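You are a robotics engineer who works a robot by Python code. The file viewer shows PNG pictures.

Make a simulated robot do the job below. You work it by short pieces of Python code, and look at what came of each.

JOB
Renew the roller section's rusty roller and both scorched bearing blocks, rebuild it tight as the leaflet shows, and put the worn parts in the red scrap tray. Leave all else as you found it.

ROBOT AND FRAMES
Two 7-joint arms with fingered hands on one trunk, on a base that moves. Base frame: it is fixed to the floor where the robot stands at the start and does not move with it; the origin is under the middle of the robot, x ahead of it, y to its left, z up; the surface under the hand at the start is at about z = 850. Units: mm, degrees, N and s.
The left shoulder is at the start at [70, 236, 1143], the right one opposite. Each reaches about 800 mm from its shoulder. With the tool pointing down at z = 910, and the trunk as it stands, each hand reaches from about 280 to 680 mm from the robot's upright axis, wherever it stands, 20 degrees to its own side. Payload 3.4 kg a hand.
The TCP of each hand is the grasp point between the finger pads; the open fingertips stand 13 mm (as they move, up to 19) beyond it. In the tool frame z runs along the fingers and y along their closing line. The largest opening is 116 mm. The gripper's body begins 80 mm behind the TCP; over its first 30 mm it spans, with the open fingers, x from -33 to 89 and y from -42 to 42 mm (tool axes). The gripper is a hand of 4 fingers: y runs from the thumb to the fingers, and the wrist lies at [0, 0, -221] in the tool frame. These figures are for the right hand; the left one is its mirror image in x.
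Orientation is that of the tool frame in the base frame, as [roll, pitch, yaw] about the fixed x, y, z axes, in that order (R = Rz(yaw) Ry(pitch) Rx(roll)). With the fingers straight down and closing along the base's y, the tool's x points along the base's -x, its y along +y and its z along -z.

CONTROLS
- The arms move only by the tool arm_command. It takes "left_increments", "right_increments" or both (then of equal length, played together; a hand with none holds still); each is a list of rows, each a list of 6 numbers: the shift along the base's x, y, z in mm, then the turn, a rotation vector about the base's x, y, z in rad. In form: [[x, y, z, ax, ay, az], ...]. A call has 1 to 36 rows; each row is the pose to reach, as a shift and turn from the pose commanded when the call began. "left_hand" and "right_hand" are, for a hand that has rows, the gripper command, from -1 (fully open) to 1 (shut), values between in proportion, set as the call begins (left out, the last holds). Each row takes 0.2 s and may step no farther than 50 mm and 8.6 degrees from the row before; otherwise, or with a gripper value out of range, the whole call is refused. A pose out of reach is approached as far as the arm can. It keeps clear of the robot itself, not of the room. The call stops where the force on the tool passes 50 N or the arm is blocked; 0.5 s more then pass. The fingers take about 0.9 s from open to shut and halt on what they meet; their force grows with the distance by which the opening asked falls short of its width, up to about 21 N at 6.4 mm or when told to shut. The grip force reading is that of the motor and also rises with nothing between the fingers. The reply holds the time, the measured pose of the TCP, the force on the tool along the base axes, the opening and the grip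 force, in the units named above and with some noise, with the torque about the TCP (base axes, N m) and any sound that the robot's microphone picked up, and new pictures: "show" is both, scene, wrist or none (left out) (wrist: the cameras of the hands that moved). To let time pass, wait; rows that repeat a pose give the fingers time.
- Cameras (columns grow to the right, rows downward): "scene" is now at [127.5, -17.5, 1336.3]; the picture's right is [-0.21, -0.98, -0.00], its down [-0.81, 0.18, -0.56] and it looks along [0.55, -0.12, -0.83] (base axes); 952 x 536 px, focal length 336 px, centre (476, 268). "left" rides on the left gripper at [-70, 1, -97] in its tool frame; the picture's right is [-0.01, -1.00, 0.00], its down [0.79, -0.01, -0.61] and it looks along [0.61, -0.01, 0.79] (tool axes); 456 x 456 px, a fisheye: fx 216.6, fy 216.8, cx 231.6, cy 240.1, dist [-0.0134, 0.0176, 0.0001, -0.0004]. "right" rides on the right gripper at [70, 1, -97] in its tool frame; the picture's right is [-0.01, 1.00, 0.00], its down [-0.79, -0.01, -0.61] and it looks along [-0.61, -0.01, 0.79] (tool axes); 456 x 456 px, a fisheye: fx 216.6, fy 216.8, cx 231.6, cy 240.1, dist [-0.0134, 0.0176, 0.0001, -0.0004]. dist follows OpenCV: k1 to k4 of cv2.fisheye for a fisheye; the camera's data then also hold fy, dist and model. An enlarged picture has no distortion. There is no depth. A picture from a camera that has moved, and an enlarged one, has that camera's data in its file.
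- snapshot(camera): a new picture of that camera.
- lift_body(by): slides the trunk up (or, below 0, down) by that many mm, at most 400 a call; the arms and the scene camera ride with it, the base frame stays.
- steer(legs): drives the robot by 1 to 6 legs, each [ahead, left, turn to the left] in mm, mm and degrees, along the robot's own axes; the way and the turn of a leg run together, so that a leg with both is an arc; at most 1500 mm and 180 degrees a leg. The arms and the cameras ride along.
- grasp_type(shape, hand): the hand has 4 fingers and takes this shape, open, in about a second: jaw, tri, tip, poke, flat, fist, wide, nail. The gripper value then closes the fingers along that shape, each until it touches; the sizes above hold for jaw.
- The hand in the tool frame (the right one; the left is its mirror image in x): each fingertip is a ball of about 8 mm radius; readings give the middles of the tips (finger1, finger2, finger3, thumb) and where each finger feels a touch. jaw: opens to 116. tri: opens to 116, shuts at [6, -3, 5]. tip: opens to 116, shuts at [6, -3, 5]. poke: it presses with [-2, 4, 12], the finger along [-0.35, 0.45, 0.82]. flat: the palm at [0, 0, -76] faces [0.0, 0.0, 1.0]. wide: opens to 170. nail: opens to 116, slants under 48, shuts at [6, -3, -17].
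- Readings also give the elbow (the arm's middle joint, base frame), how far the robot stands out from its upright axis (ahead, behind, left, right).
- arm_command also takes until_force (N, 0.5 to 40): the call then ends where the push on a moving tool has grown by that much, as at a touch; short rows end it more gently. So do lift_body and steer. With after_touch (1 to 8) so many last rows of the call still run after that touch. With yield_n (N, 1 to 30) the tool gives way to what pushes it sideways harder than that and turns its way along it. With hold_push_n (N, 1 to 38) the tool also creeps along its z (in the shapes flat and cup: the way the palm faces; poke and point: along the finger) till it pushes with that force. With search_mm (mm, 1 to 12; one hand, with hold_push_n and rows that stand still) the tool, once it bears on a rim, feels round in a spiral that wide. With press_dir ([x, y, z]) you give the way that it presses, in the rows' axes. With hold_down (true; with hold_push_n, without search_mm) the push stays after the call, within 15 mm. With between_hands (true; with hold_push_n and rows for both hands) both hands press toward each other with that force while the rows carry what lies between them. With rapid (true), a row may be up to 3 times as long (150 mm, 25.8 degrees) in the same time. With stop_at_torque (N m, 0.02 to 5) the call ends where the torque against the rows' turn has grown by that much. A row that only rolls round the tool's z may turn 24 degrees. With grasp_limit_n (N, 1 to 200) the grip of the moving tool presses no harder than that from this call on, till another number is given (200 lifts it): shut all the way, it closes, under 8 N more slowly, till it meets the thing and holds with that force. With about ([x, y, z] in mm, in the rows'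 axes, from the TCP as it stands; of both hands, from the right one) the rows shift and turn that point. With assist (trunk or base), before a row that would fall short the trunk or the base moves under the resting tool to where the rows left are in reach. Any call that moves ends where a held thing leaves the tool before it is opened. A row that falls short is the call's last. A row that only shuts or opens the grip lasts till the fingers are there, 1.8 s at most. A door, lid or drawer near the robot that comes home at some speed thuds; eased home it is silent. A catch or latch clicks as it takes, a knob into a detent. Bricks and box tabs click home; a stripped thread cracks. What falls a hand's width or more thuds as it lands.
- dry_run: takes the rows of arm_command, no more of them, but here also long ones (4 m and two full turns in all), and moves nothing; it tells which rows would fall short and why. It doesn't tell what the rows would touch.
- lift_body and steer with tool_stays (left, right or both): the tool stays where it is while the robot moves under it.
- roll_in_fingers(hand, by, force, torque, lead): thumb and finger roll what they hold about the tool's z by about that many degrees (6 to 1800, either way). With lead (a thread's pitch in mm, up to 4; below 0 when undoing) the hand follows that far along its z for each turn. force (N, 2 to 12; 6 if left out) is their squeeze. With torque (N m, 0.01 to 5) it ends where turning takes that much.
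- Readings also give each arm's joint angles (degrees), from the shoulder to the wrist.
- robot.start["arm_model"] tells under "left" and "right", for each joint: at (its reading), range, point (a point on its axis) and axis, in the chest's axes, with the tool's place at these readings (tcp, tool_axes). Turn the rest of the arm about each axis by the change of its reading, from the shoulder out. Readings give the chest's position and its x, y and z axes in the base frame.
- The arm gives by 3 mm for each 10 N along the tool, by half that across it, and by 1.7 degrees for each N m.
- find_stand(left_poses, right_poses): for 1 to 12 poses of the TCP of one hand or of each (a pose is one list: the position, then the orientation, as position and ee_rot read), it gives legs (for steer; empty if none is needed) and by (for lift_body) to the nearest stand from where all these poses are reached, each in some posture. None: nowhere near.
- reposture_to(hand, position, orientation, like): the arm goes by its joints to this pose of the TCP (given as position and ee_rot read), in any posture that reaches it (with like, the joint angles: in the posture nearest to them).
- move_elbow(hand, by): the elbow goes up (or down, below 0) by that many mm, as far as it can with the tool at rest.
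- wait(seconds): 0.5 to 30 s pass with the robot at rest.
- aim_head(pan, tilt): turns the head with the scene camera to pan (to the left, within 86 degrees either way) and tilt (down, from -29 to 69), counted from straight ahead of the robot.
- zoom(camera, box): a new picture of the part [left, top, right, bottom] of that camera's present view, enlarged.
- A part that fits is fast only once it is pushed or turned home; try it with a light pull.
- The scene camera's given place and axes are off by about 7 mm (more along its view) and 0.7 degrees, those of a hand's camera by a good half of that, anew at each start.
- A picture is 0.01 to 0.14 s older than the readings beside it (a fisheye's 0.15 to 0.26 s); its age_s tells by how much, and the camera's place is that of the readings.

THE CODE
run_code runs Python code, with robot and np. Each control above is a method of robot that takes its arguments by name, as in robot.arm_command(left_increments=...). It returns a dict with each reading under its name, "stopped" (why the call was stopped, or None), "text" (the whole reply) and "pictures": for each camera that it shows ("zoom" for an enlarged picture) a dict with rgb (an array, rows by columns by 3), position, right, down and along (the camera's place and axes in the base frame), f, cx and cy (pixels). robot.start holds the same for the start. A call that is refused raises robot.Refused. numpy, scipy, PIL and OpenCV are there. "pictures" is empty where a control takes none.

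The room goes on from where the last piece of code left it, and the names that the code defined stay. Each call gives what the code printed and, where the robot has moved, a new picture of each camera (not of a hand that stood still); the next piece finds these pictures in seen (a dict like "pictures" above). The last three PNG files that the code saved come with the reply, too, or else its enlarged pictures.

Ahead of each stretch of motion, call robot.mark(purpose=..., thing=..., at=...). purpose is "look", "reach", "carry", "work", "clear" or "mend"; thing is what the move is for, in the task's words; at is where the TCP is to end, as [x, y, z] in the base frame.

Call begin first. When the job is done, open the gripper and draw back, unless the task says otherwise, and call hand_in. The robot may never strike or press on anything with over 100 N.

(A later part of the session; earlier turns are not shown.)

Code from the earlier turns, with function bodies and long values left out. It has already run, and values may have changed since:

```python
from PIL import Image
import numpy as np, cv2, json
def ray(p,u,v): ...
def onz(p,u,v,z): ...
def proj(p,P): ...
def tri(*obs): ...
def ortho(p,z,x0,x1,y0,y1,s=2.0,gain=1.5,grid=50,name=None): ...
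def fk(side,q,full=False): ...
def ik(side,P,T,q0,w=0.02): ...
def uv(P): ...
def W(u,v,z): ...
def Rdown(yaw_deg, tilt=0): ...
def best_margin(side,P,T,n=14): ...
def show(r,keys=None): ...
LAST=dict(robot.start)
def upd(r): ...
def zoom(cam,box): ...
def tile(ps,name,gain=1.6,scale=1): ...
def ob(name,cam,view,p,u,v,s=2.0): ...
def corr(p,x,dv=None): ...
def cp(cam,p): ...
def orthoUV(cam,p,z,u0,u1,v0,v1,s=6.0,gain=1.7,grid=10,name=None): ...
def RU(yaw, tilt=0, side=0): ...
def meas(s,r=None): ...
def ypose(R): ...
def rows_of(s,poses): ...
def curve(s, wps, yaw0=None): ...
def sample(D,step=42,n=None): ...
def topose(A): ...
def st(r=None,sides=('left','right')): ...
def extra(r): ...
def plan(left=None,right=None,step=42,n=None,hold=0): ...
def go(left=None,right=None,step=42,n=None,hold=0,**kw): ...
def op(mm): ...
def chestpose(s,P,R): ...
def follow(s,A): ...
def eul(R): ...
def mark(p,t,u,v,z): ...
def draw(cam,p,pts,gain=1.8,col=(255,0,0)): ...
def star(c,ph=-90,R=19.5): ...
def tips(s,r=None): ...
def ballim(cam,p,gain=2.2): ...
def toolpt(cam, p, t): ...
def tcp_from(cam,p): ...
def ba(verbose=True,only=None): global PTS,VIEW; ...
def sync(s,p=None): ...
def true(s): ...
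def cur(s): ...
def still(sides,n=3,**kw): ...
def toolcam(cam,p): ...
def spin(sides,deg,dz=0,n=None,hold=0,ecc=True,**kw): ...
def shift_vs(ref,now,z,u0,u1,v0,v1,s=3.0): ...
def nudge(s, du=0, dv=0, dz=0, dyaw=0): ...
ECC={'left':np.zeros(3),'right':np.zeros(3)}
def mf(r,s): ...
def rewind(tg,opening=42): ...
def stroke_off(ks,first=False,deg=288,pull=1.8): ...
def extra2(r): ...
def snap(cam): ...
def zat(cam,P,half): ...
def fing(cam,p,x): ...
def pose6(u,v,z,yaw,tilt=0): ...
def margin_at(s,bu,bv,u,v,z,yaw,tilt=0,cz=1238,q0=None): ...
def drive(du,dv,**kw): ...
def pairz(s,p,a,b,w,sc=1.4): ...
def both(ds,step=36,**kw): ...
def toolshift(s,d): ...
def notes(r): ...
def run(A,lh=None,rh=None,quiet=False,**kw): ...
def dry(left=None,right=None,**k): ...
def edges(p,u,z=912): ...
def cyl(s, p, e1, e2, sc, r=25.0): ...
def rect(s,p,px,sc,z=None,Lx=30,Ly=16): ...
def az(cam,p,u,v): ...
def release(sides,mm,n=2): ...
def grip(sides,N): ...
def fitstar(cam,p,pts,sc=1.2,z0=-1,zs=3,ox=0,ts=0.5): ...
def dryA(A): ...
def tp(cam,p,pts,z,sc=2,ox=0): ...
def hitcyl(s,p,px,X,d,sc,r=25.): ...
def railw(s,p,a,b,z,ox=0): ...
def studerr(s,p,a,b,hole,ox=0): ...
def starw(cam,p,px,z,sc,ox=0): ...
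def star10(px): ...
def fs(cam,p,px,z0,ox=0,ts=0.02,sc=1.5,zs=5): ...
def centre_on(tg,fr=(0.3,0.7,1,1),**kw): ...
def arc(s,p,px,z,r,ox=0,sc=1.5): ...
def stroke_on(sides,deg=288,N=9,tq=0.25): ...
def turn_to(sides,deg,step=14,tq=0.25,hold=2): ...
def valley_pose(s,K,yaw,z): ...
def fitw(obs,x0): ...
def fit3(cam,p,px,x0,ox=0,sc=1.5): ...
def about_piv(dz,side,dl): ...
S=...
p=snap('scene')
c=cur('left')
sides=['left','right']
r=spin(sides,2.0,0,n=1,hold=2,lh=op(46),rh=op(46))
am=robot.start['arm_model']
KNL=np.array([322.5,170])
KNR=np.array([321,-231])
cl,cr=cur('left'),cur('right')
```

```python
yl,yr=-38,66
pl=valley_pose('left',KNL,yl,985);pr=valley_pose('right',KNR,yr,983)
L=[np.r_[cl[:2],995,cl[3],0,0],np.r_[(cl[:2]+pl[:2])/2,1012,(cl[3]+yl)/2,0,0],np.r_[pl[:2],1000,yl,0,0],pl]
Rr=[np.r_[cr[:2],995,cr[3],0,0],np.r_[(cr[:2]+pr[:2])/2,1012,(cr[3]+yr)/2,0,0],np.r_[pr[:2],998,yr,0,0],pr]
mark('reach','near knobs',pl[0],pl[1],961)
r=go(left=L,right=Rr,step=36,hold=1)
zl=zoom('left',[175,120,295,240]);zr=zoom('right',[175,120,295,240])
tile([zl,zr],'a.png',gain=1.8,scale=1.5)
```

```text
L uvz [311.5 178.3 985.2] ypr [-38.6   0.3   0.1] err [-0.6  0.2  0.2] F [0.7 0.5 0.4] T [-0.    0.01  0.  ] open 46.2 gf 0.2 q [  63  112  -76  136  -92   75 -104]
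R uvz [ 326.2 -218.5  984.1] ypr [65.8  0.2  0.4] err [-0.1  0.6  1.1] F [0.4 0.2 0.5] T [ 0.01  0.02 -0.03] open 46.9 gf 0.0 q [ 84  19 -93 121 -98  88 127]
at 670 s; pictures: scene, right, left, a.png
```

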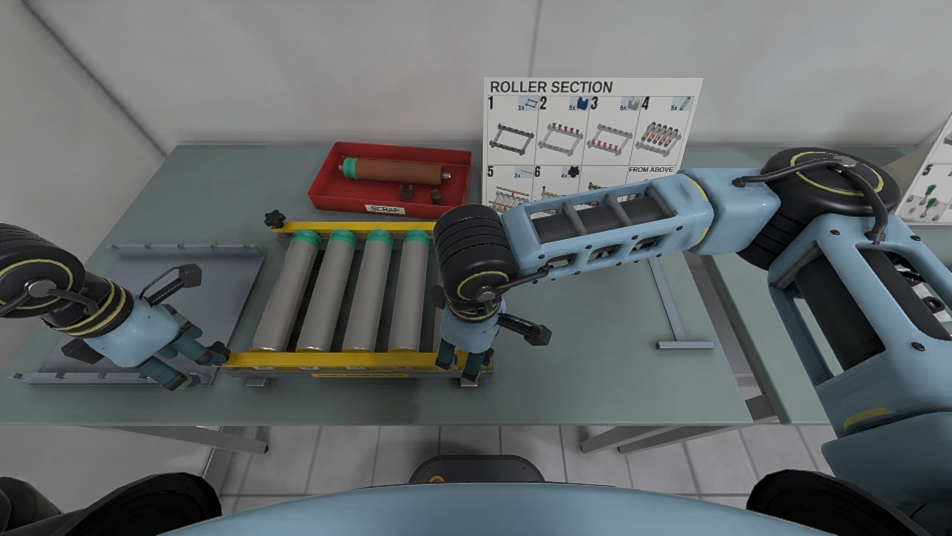

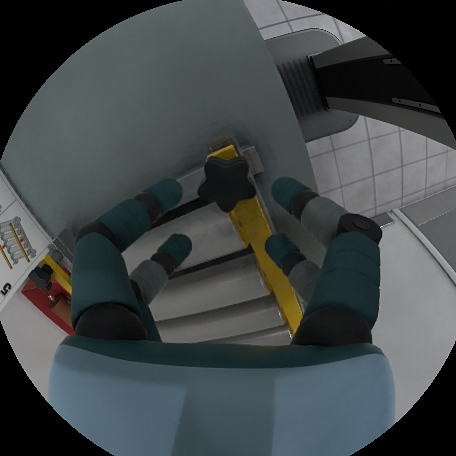

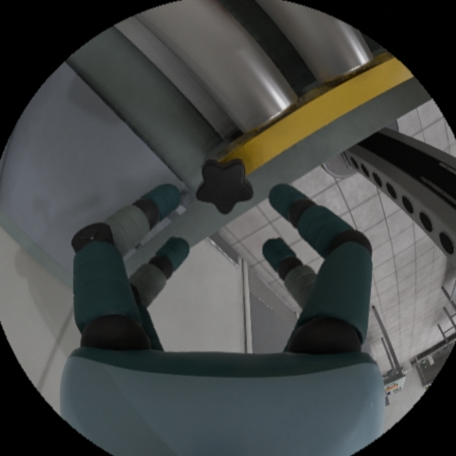

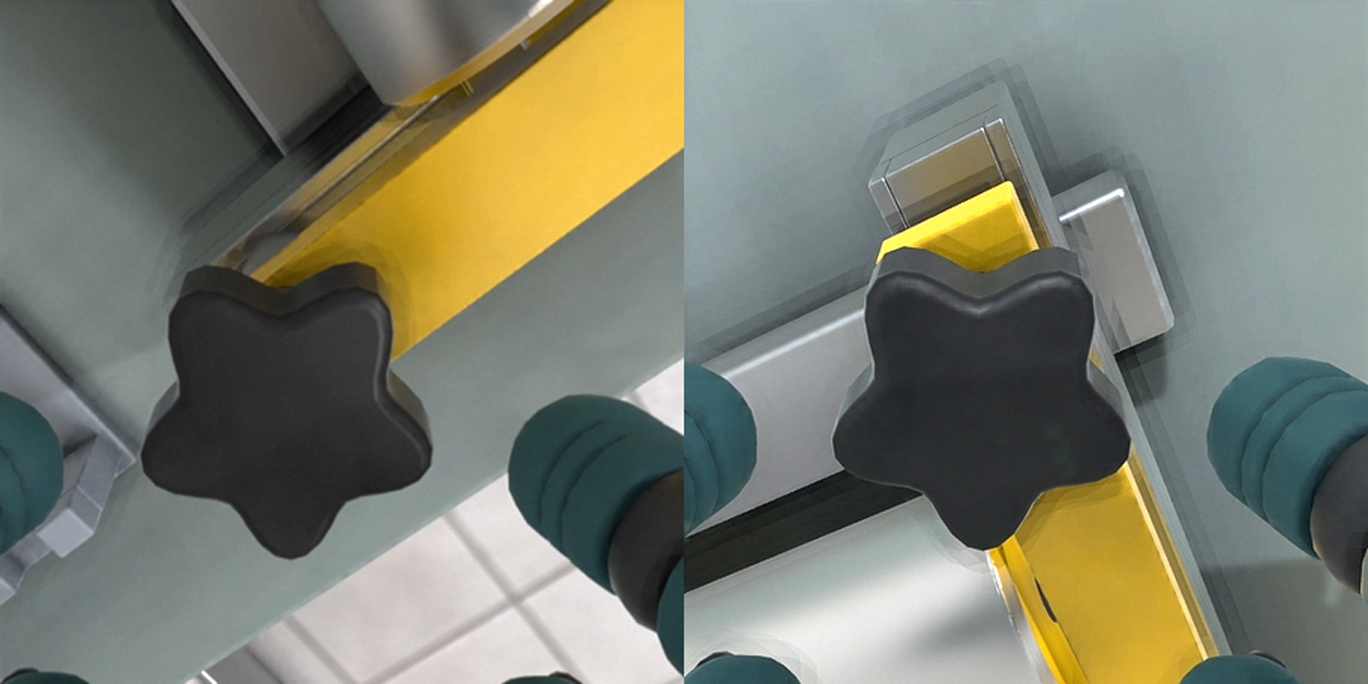

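```python
pxl=[(291,557),(232,503),(143,462),(178,392),(184,298),(281,320),(374,294),(381,395),(428,467),(347,502)]
pxr=[(985,548),(924,494),(834,447),(874,378),(880,284),(981,303),(1082,284),(1088,382),(1128,452),(1041,494)]
xl,el=fs('left',zl,pxl,23.2,0)
xr,er=fs('right',zr,pxr,24,684)
for s,x in(('left',xl),('right',xr)):
    P,R=meas(s);print(s,uv(P+R@x))
```

```text
left cost 8.7 pos [-14.7   1.7  24.8] tilt [1.  0.3] phase err -1.4
right cost 14.4 pos [13.6 -0.7 23.9] tilt [-0.2  0.8] phase err 0.9
left [324.2 170.6 960.5]
right [ 321.3 -231.   960.1]
at 670 s; pictures: none, as the robot has not moved
```

```python
KL=np.array([323.7,170.5]);KR=np.array([321.3,-231.2])
pl=valley_pose('left',KL,-37,961);pr=valley_pose('right',KR,65.2,959.5)
pl[0]+=0.3
r=go(left=[pl],right=[pr],step=12,hold=1)
r=grip(sides,18);st()
tile([zoom('left',[175,145,295,265]),zoom('right',[175,145,295,265])],'a.png',gain=1.8,scale=1.5)
```

```text
L uvz [312.2 178.9 960.7] ypr [-37.5   0.1   0. ] err [-1.3  0.5 -0.3] F [-0.4  0.4 -0.4] T [-0.01  0.01 -0.02] open 46.2 gf 0.1 q [  60  110  -79  134  -95   71 -102]
R uvz [ 327.2 -218.9  958. ] ypr [65.   0.1  0.2] err [ 0.5  0.5 -1.5] F [ 0.4 -0.4 -0.6] T [ 0.04 -0.02  0.04] open 46.9 gf 0.1 q [  82   18  -96  120 -101   86  127]
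left gf 8.1 tips [[-19.4, 19.1, 4.4], [19.1, 6.2, 4.0], [19.1, -5.9, 5.1], [-18.7, -18.6, 3.8]] touch [[-18.4, 13.6, 4.6], None, None, [-16.9, -13.9, 4.5]]
right gf 17.4 tips [[18.9, 18.7, 4.1], [-19.3, 4.2, 4.1], [-18.7, -6.4, 3.8], [19.1, -17.5, 4.9]] touch [[16.3, 15.4, 4.1], None, None, [17.6, -12.9, 3.5]]
L uvz [313.2 177.9 958.7] ypr [-37.5   0.1   0. ] err [-0.3 -0.6 -2.3] F [-0.3  0.1  0.9] T [0.06 0.04 0.03] open 15.2 gf 8.1 q [  60  110  -79  134  -95   71 -102]
R uvz [ 327.  -219.4  958.1] ypr [65.1  0.1  0.3] err [ 0.2 -0.  -1.4] F [-1.  -2.1  0. ] T [ 0.03 -0.02  0.07] open 15.4 gf 17.4 q [  82   18  -96  120 -101   86  127]
at 675 s; pictures: scene, right, left, a.png
```

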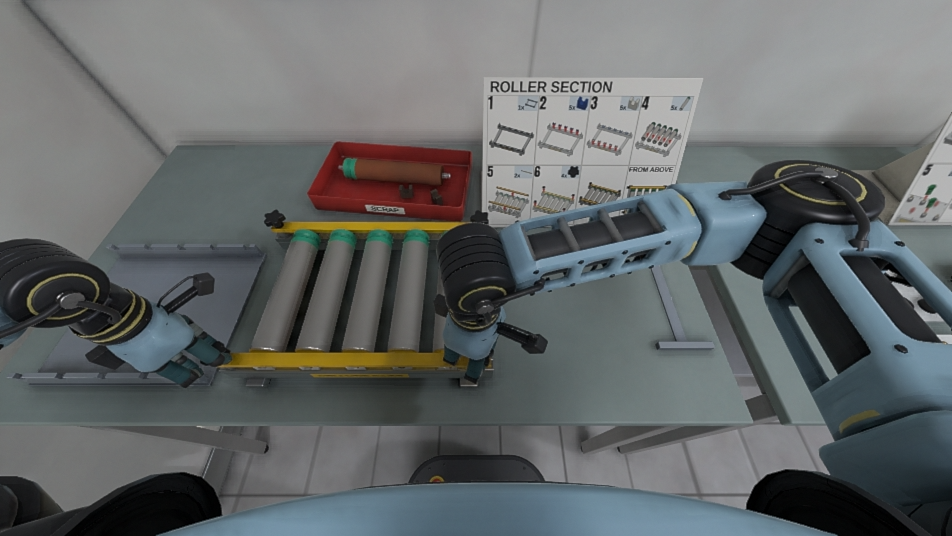

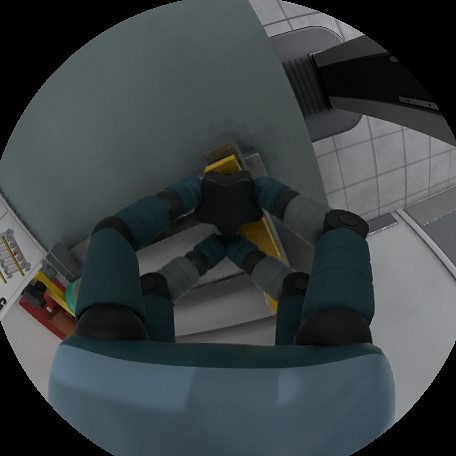

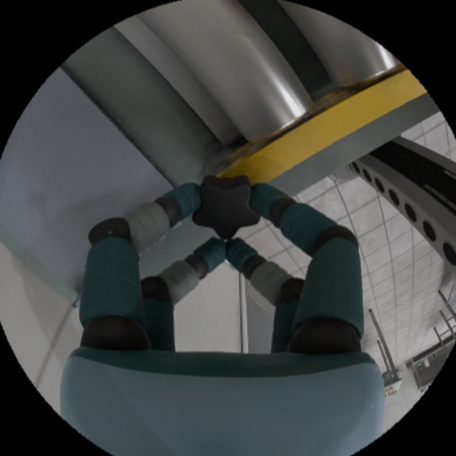

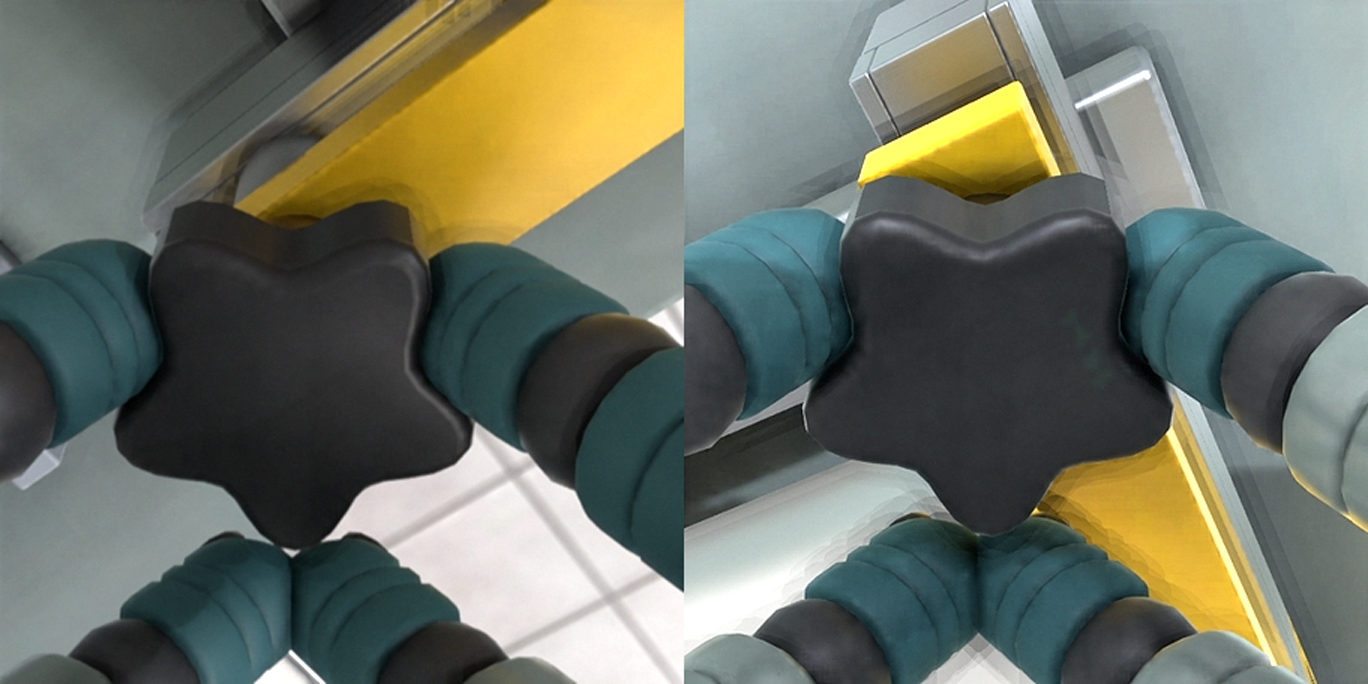

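```python
ECC['left']=np.array([-13.4,0.5,0]);ECC['right']=np.array([13.2,0,0])
c=cur('left');mark('work','near knobs',c[0],c[1],c[2])
r=turn_to(sides,30,step=4,tq=0.66)
tile([zoom('left',[175,145,295,265]),zoom('right',[175,145,295,265])],'a.png',gain=1.8,scale=1.5)
print([l for l in r['text'].split('\n') if 'sound' in l.lower() or 'heard' in l.lower()])
```

```text
left turned 30 total 4.51 F [ 4.3 -3.4  1. ] Tz 0.64 uvz [319.7 181.5 960.3] yaw -67.0 tips [19.1, 5.1, -5.4, -18.0] gf 18.0 J7 -131.2
right turned 30 total 4.51 F [-3.9 -5.  -0.6] Tz 0.65 uvz [ 332.7 -225.3  958.7] yaw 35.2 tips [18.7, 4.0, -6.4, -17.1] gf 17.9 J7 154.9
[]
at 681 s; pictures: scene, right, left, a.png
```

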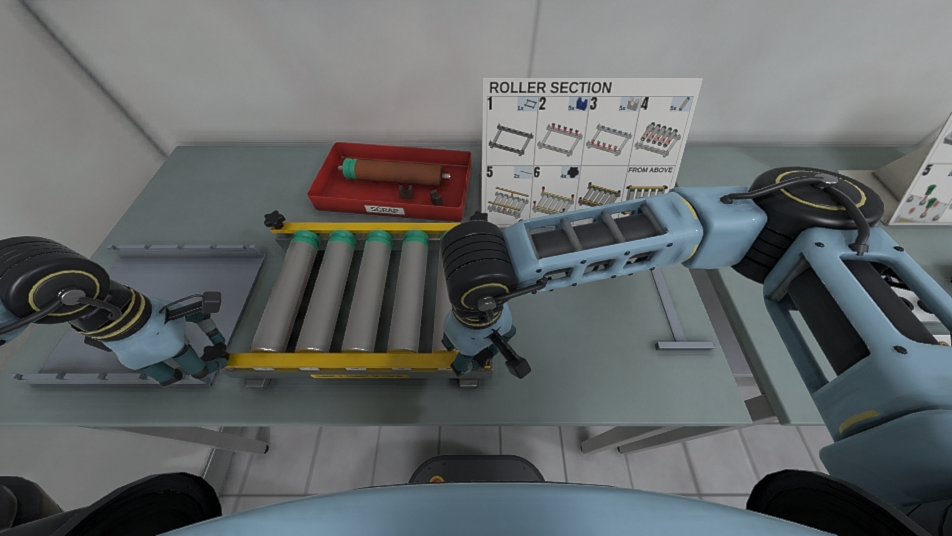

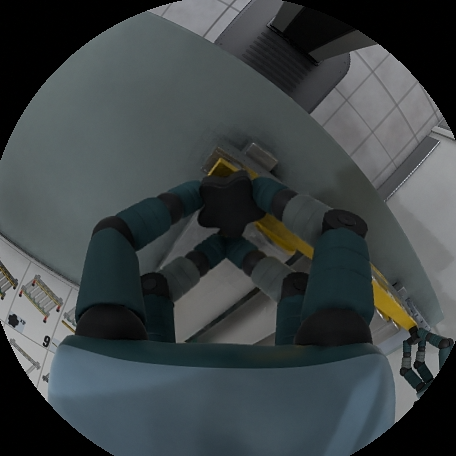

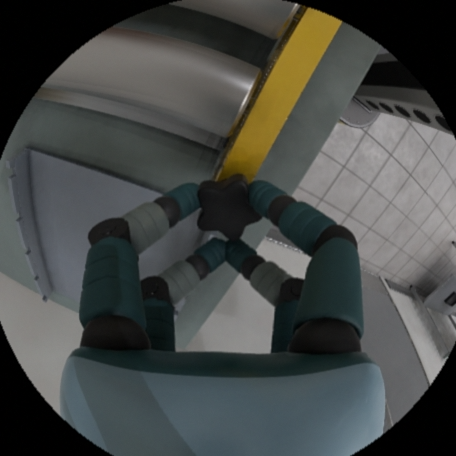

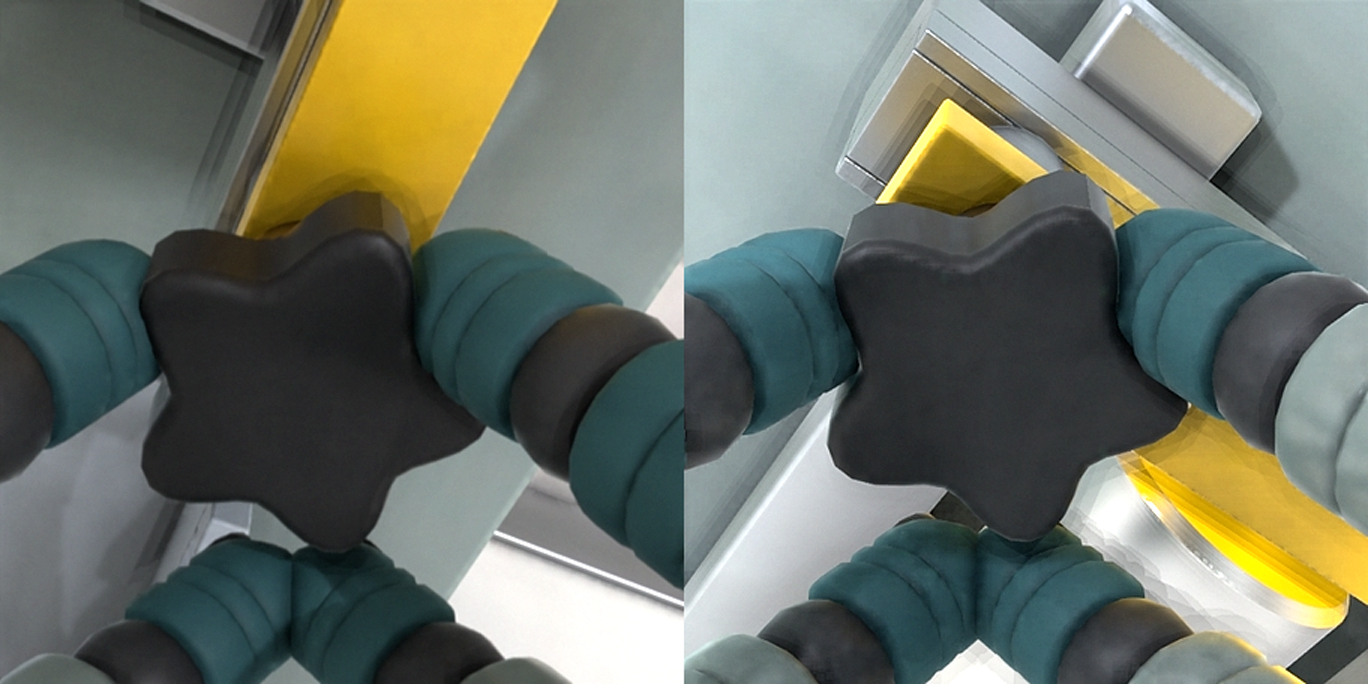

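```python
mark('clear','near knobs',330,250,1075)
r=spin(sides,2.0,0,n=1,hold=2,lh=op(48),rh=op(48))
for s in sides: print(s,r[s+'_opening'],r.get(s+'_touch'))
cl,cr=cur('left'),cur('right')
L=[np.r_[cl[:2],1000,cl[3],0,0],np.array([325,215,1055,-50,0,0]),np.array([330,260,1080,-35,0,0])]
Rr=[np.r_[cr[:2],1000,cr[3],0,0],np.array([340,-270,1055,55,0,0]),np.array([350,-340,1080,75,0,0])]
ok=dry(left=L,right=Rr,step=36)
```

```text
left_mean force [ 0.5 -0.2  0.1]
   right_mean force [-0.9 -1.3 -0.6]
L uvz [318.  181.9 959.9] ypr [-65.7   0.3  -0.1] err [-0.4 -0.8 -1. ] F [ 0.6 -0.2 -0.6] T [-0.01 -0.    0.  ] open 50.0 gf 0.1 q [  60  109  -79  133  -95   71 -130]
R uvz [ 332.2 -224.5  958.8] ypr [37.   0.3  0.1] err [ 0.5 -1.1 -0.6] F [ 0.4 -0.4  0.1] T [0.02 0.02 0.  ] open 48.8 gf 0.0 q [  81   20  -95  120 -102   87  154]
left 50.0 None
right 48.8 None
8 rows: ['every row is in reach']
at 683 s; pictures: scene, right, left
```

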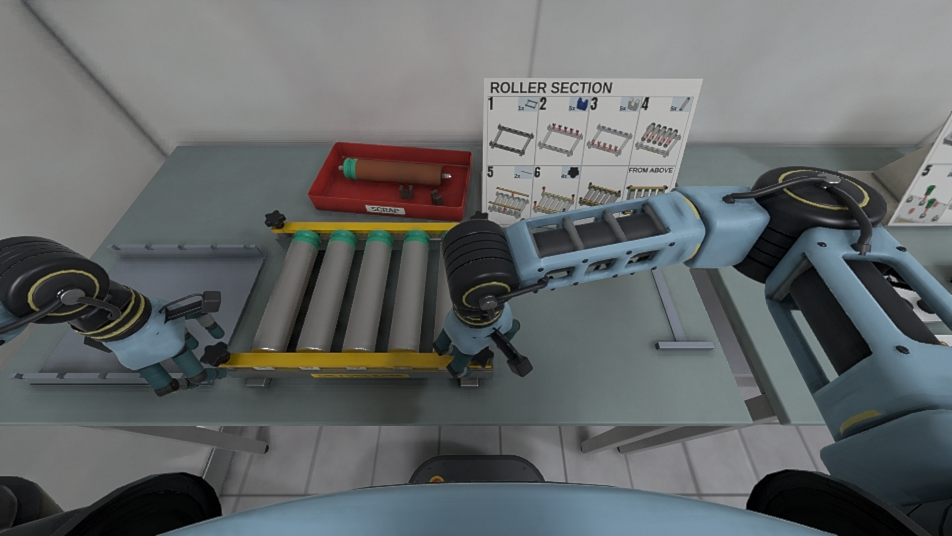

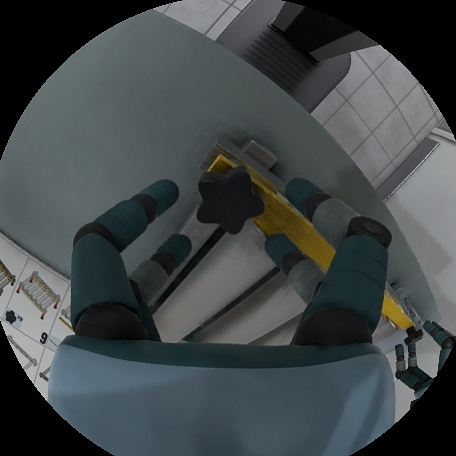

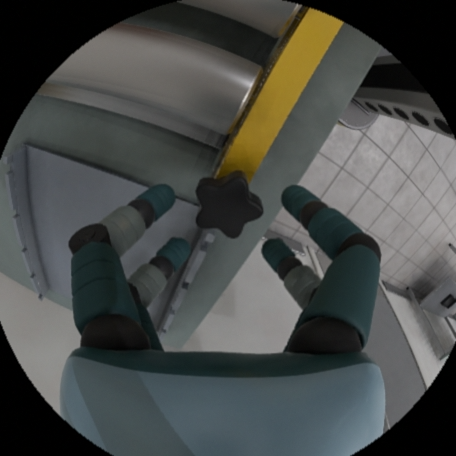

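```python
print('elbows',[uv(np.array(LAST[s+'_elbow'])) for s in sides])
L=[np.r_[cl[:2],1000,cl[3],0,0],np.array([325,200,1050,-50,0,0]),np.array([330,225,1080,-35,0,0])]
Rr=[np.r_[cr[:2],1000,cr[3],0,0],np.array([338,-260,1052,55,0,0]),np.array([350,-325,1080,70,0,0])]
if dry(left=L,right=Rr,step=36):
    mark('clear','roller section',330,225,1080)
    r=go(left=L,right=Rr,step=36,hold=1,lh=-1,rh=-1)
p=snap('scene')
z1=zoom('scene',[190,130,520,400])
tile([z1],'a.png',gain=1.3,scale=1.5)
z2=zoom('scene',[470,70,720,235])
tile([z2],'b.png',gain=1.1,scale=1.5)
```

```text
elbows [array([  42.4,  274.6, 1281.8]), array([ 359. , -527.7, 1201.7])]
7 rows: ['every row is in reach']
L uvz [ 331.7  224.4 1079.1] ypr [-35.5   0.1   0. ] err [ 1.7 -0.6 -0.9] F [ 0.3 -0.3 -0.5] T [-0.01 -0.03  0.04] open 114.6 gf 0.1 q [  68  112  -62  125  -79   91 -111]
R uvz [ 352.5 -324.2 1079.4] ypr [69.6  0.5  0. ] err [ 2.5  0.8 -0.6] F [-0.5  0.6  0.5] T [0.01 0.   0.02] open 115.7 gf 0.0 q [ 90  42 -78 131 -83  99 110]
at 685 s; pictures: scene, right, left, a.png, b.png
```

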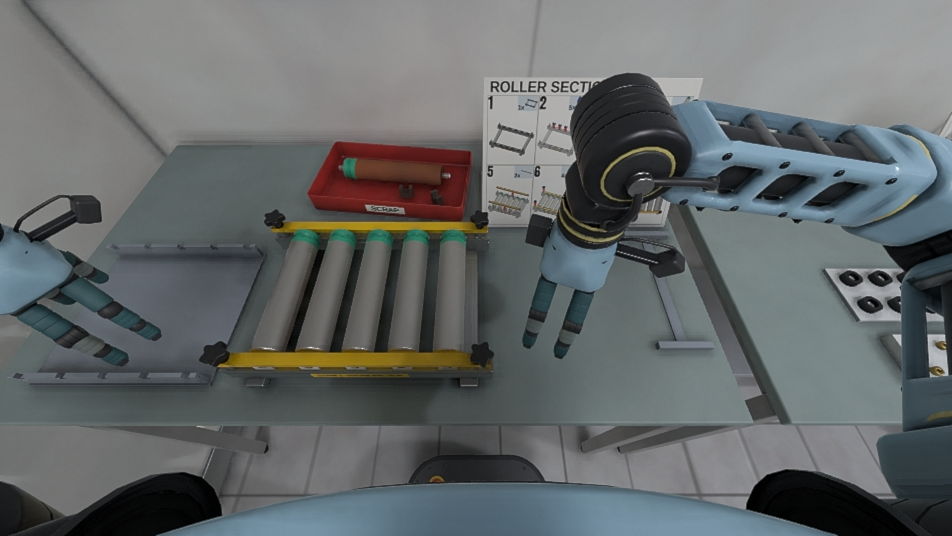

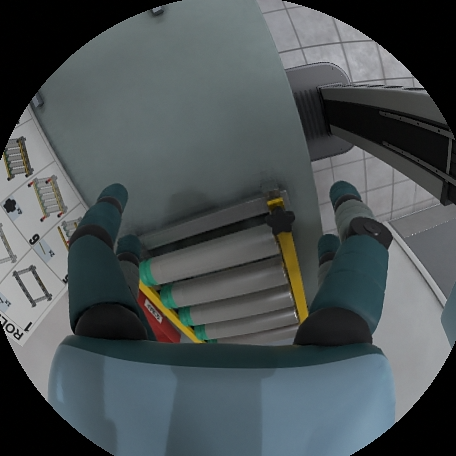

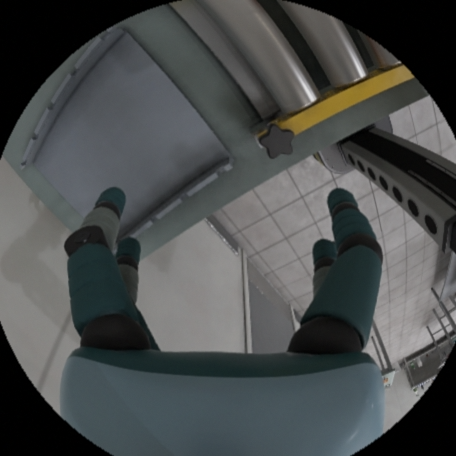

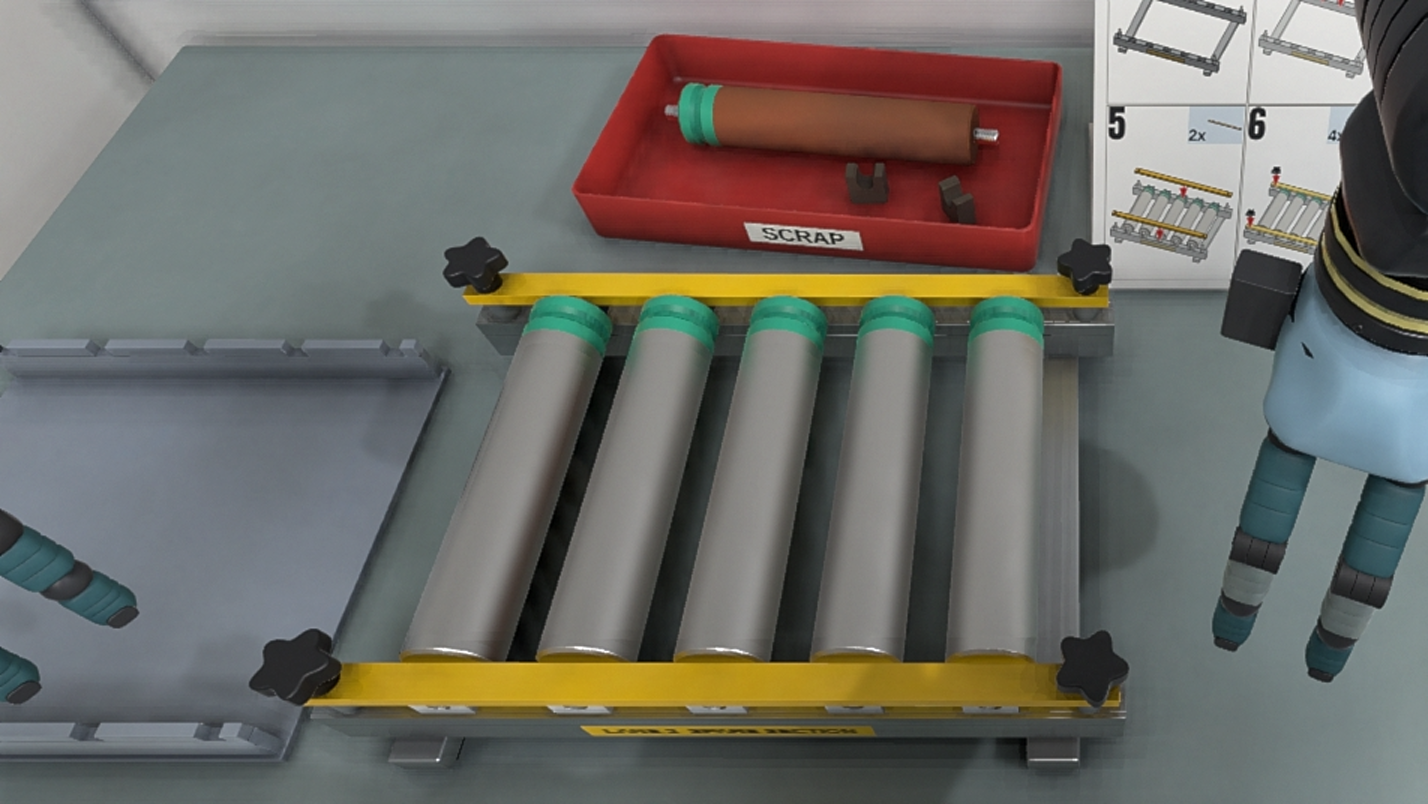

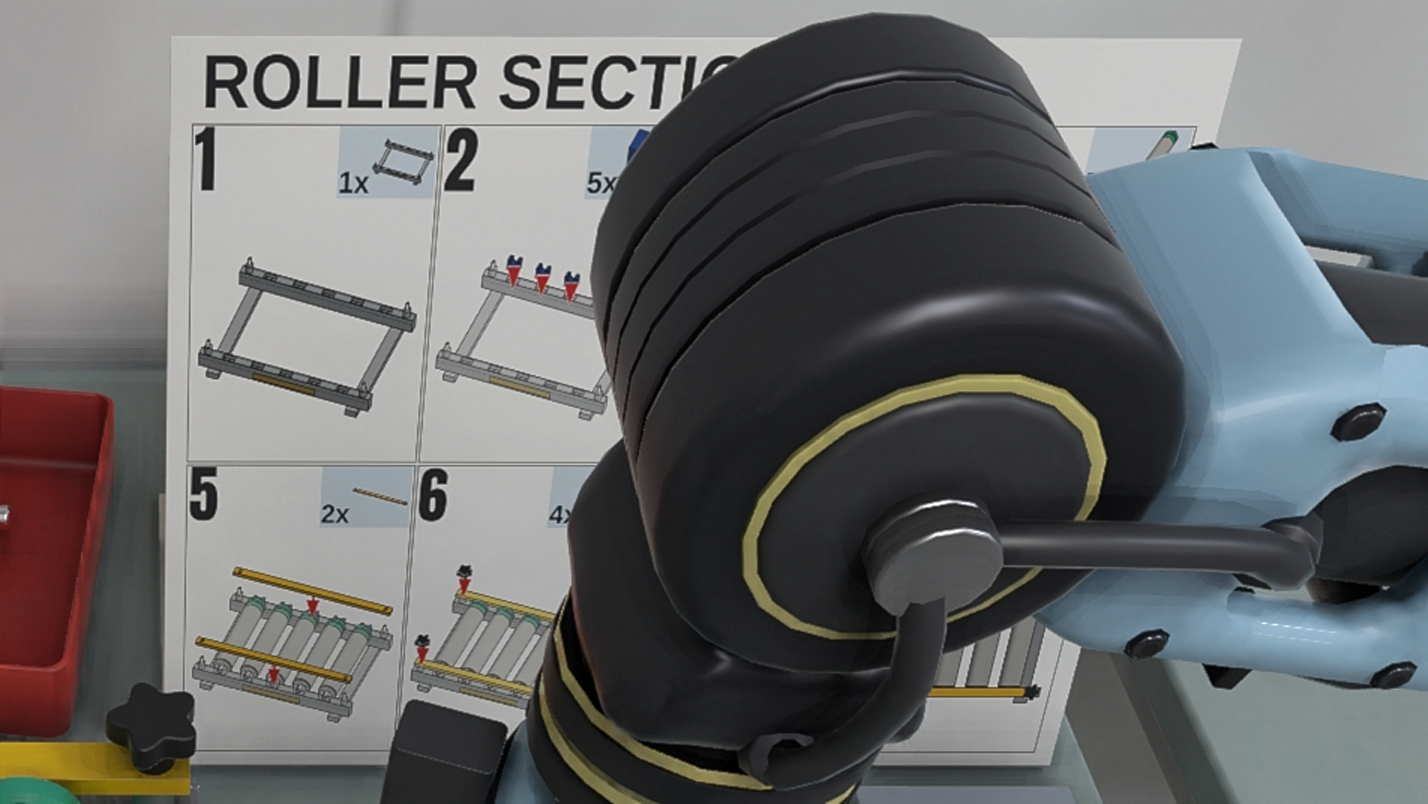

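```python
zs=[]
for K in[(593.7,168.2),(591.6,-231.2),(323.5,170.4),(321.3,-231.1)]:
    zs.append(zat('scene',W(K[0],K[1],945),26)['rgb'])
im=np.vstack([np.hstack(zs[:2]),np.hstack(zs[2:])])
im=cv2.resize(np.clip(im*1.4,0,255).astype(np.uint8),None,fx=0.75,fy=0.75,interpolation=cv2.INTER_AREA)
Image.fromarray(im).save('a.png')
tile([zat('left',W(323.5,170.4,945),45),zat('right',W(321.3,-231.1,945),45)],'b.png',gain=1.7,scale=1.5)
```

```text
at 685 s; pictures: a.png, b.png
```

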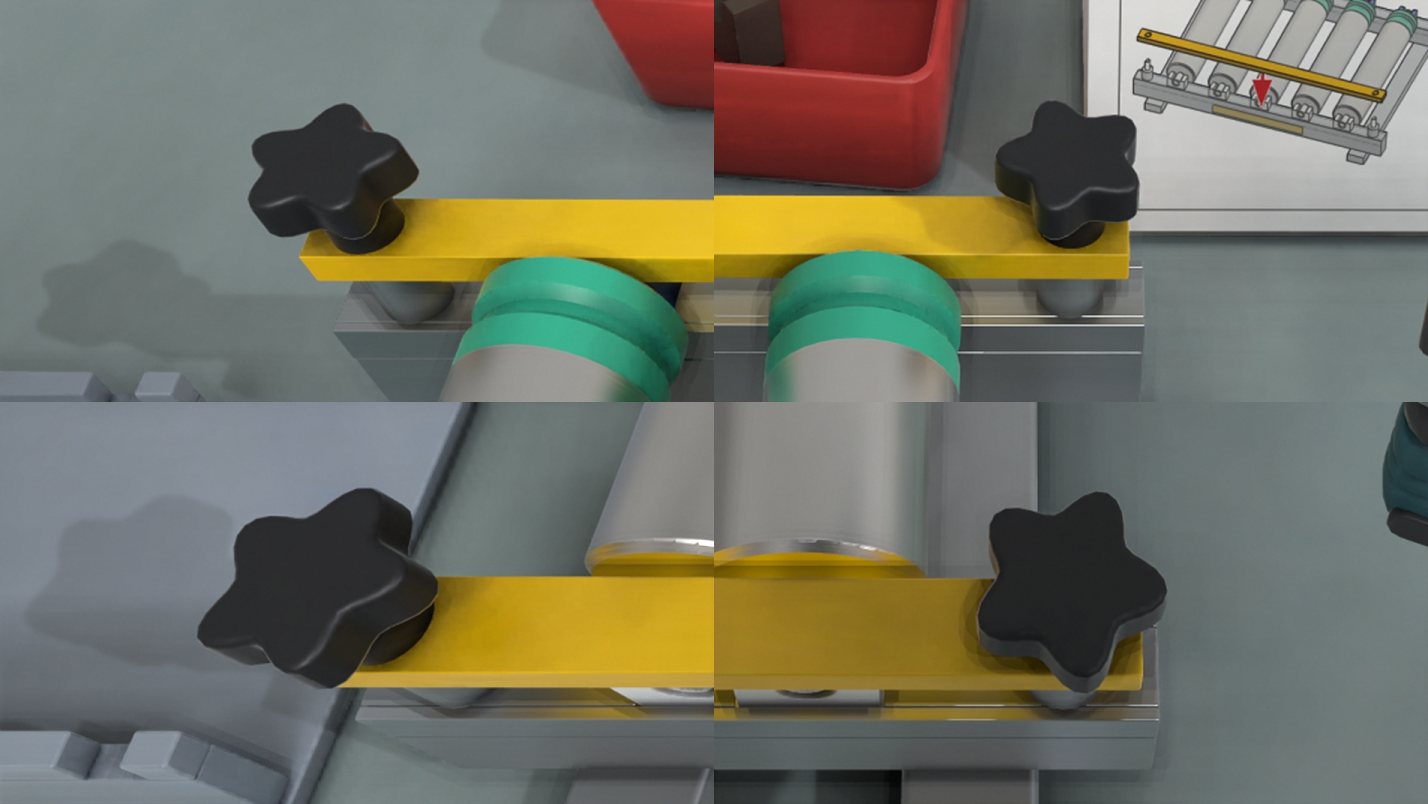

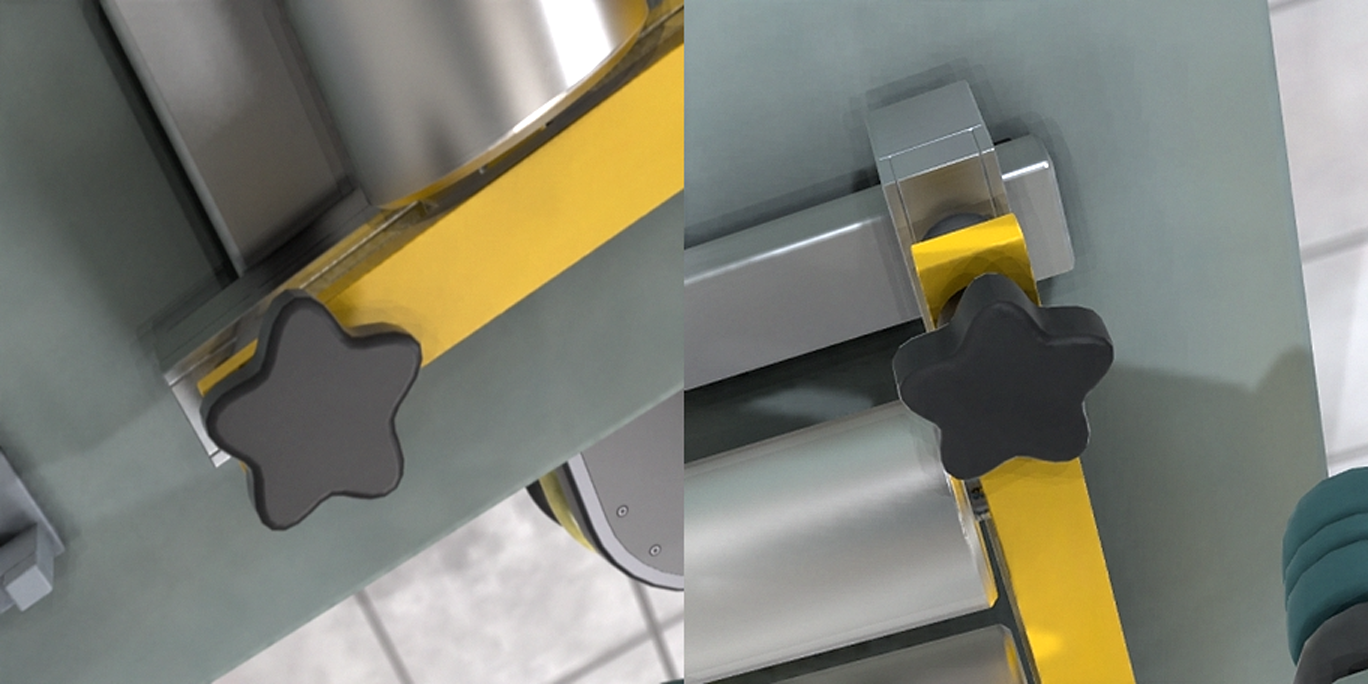

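Request:
hand_in()

```text
Handed in.
```

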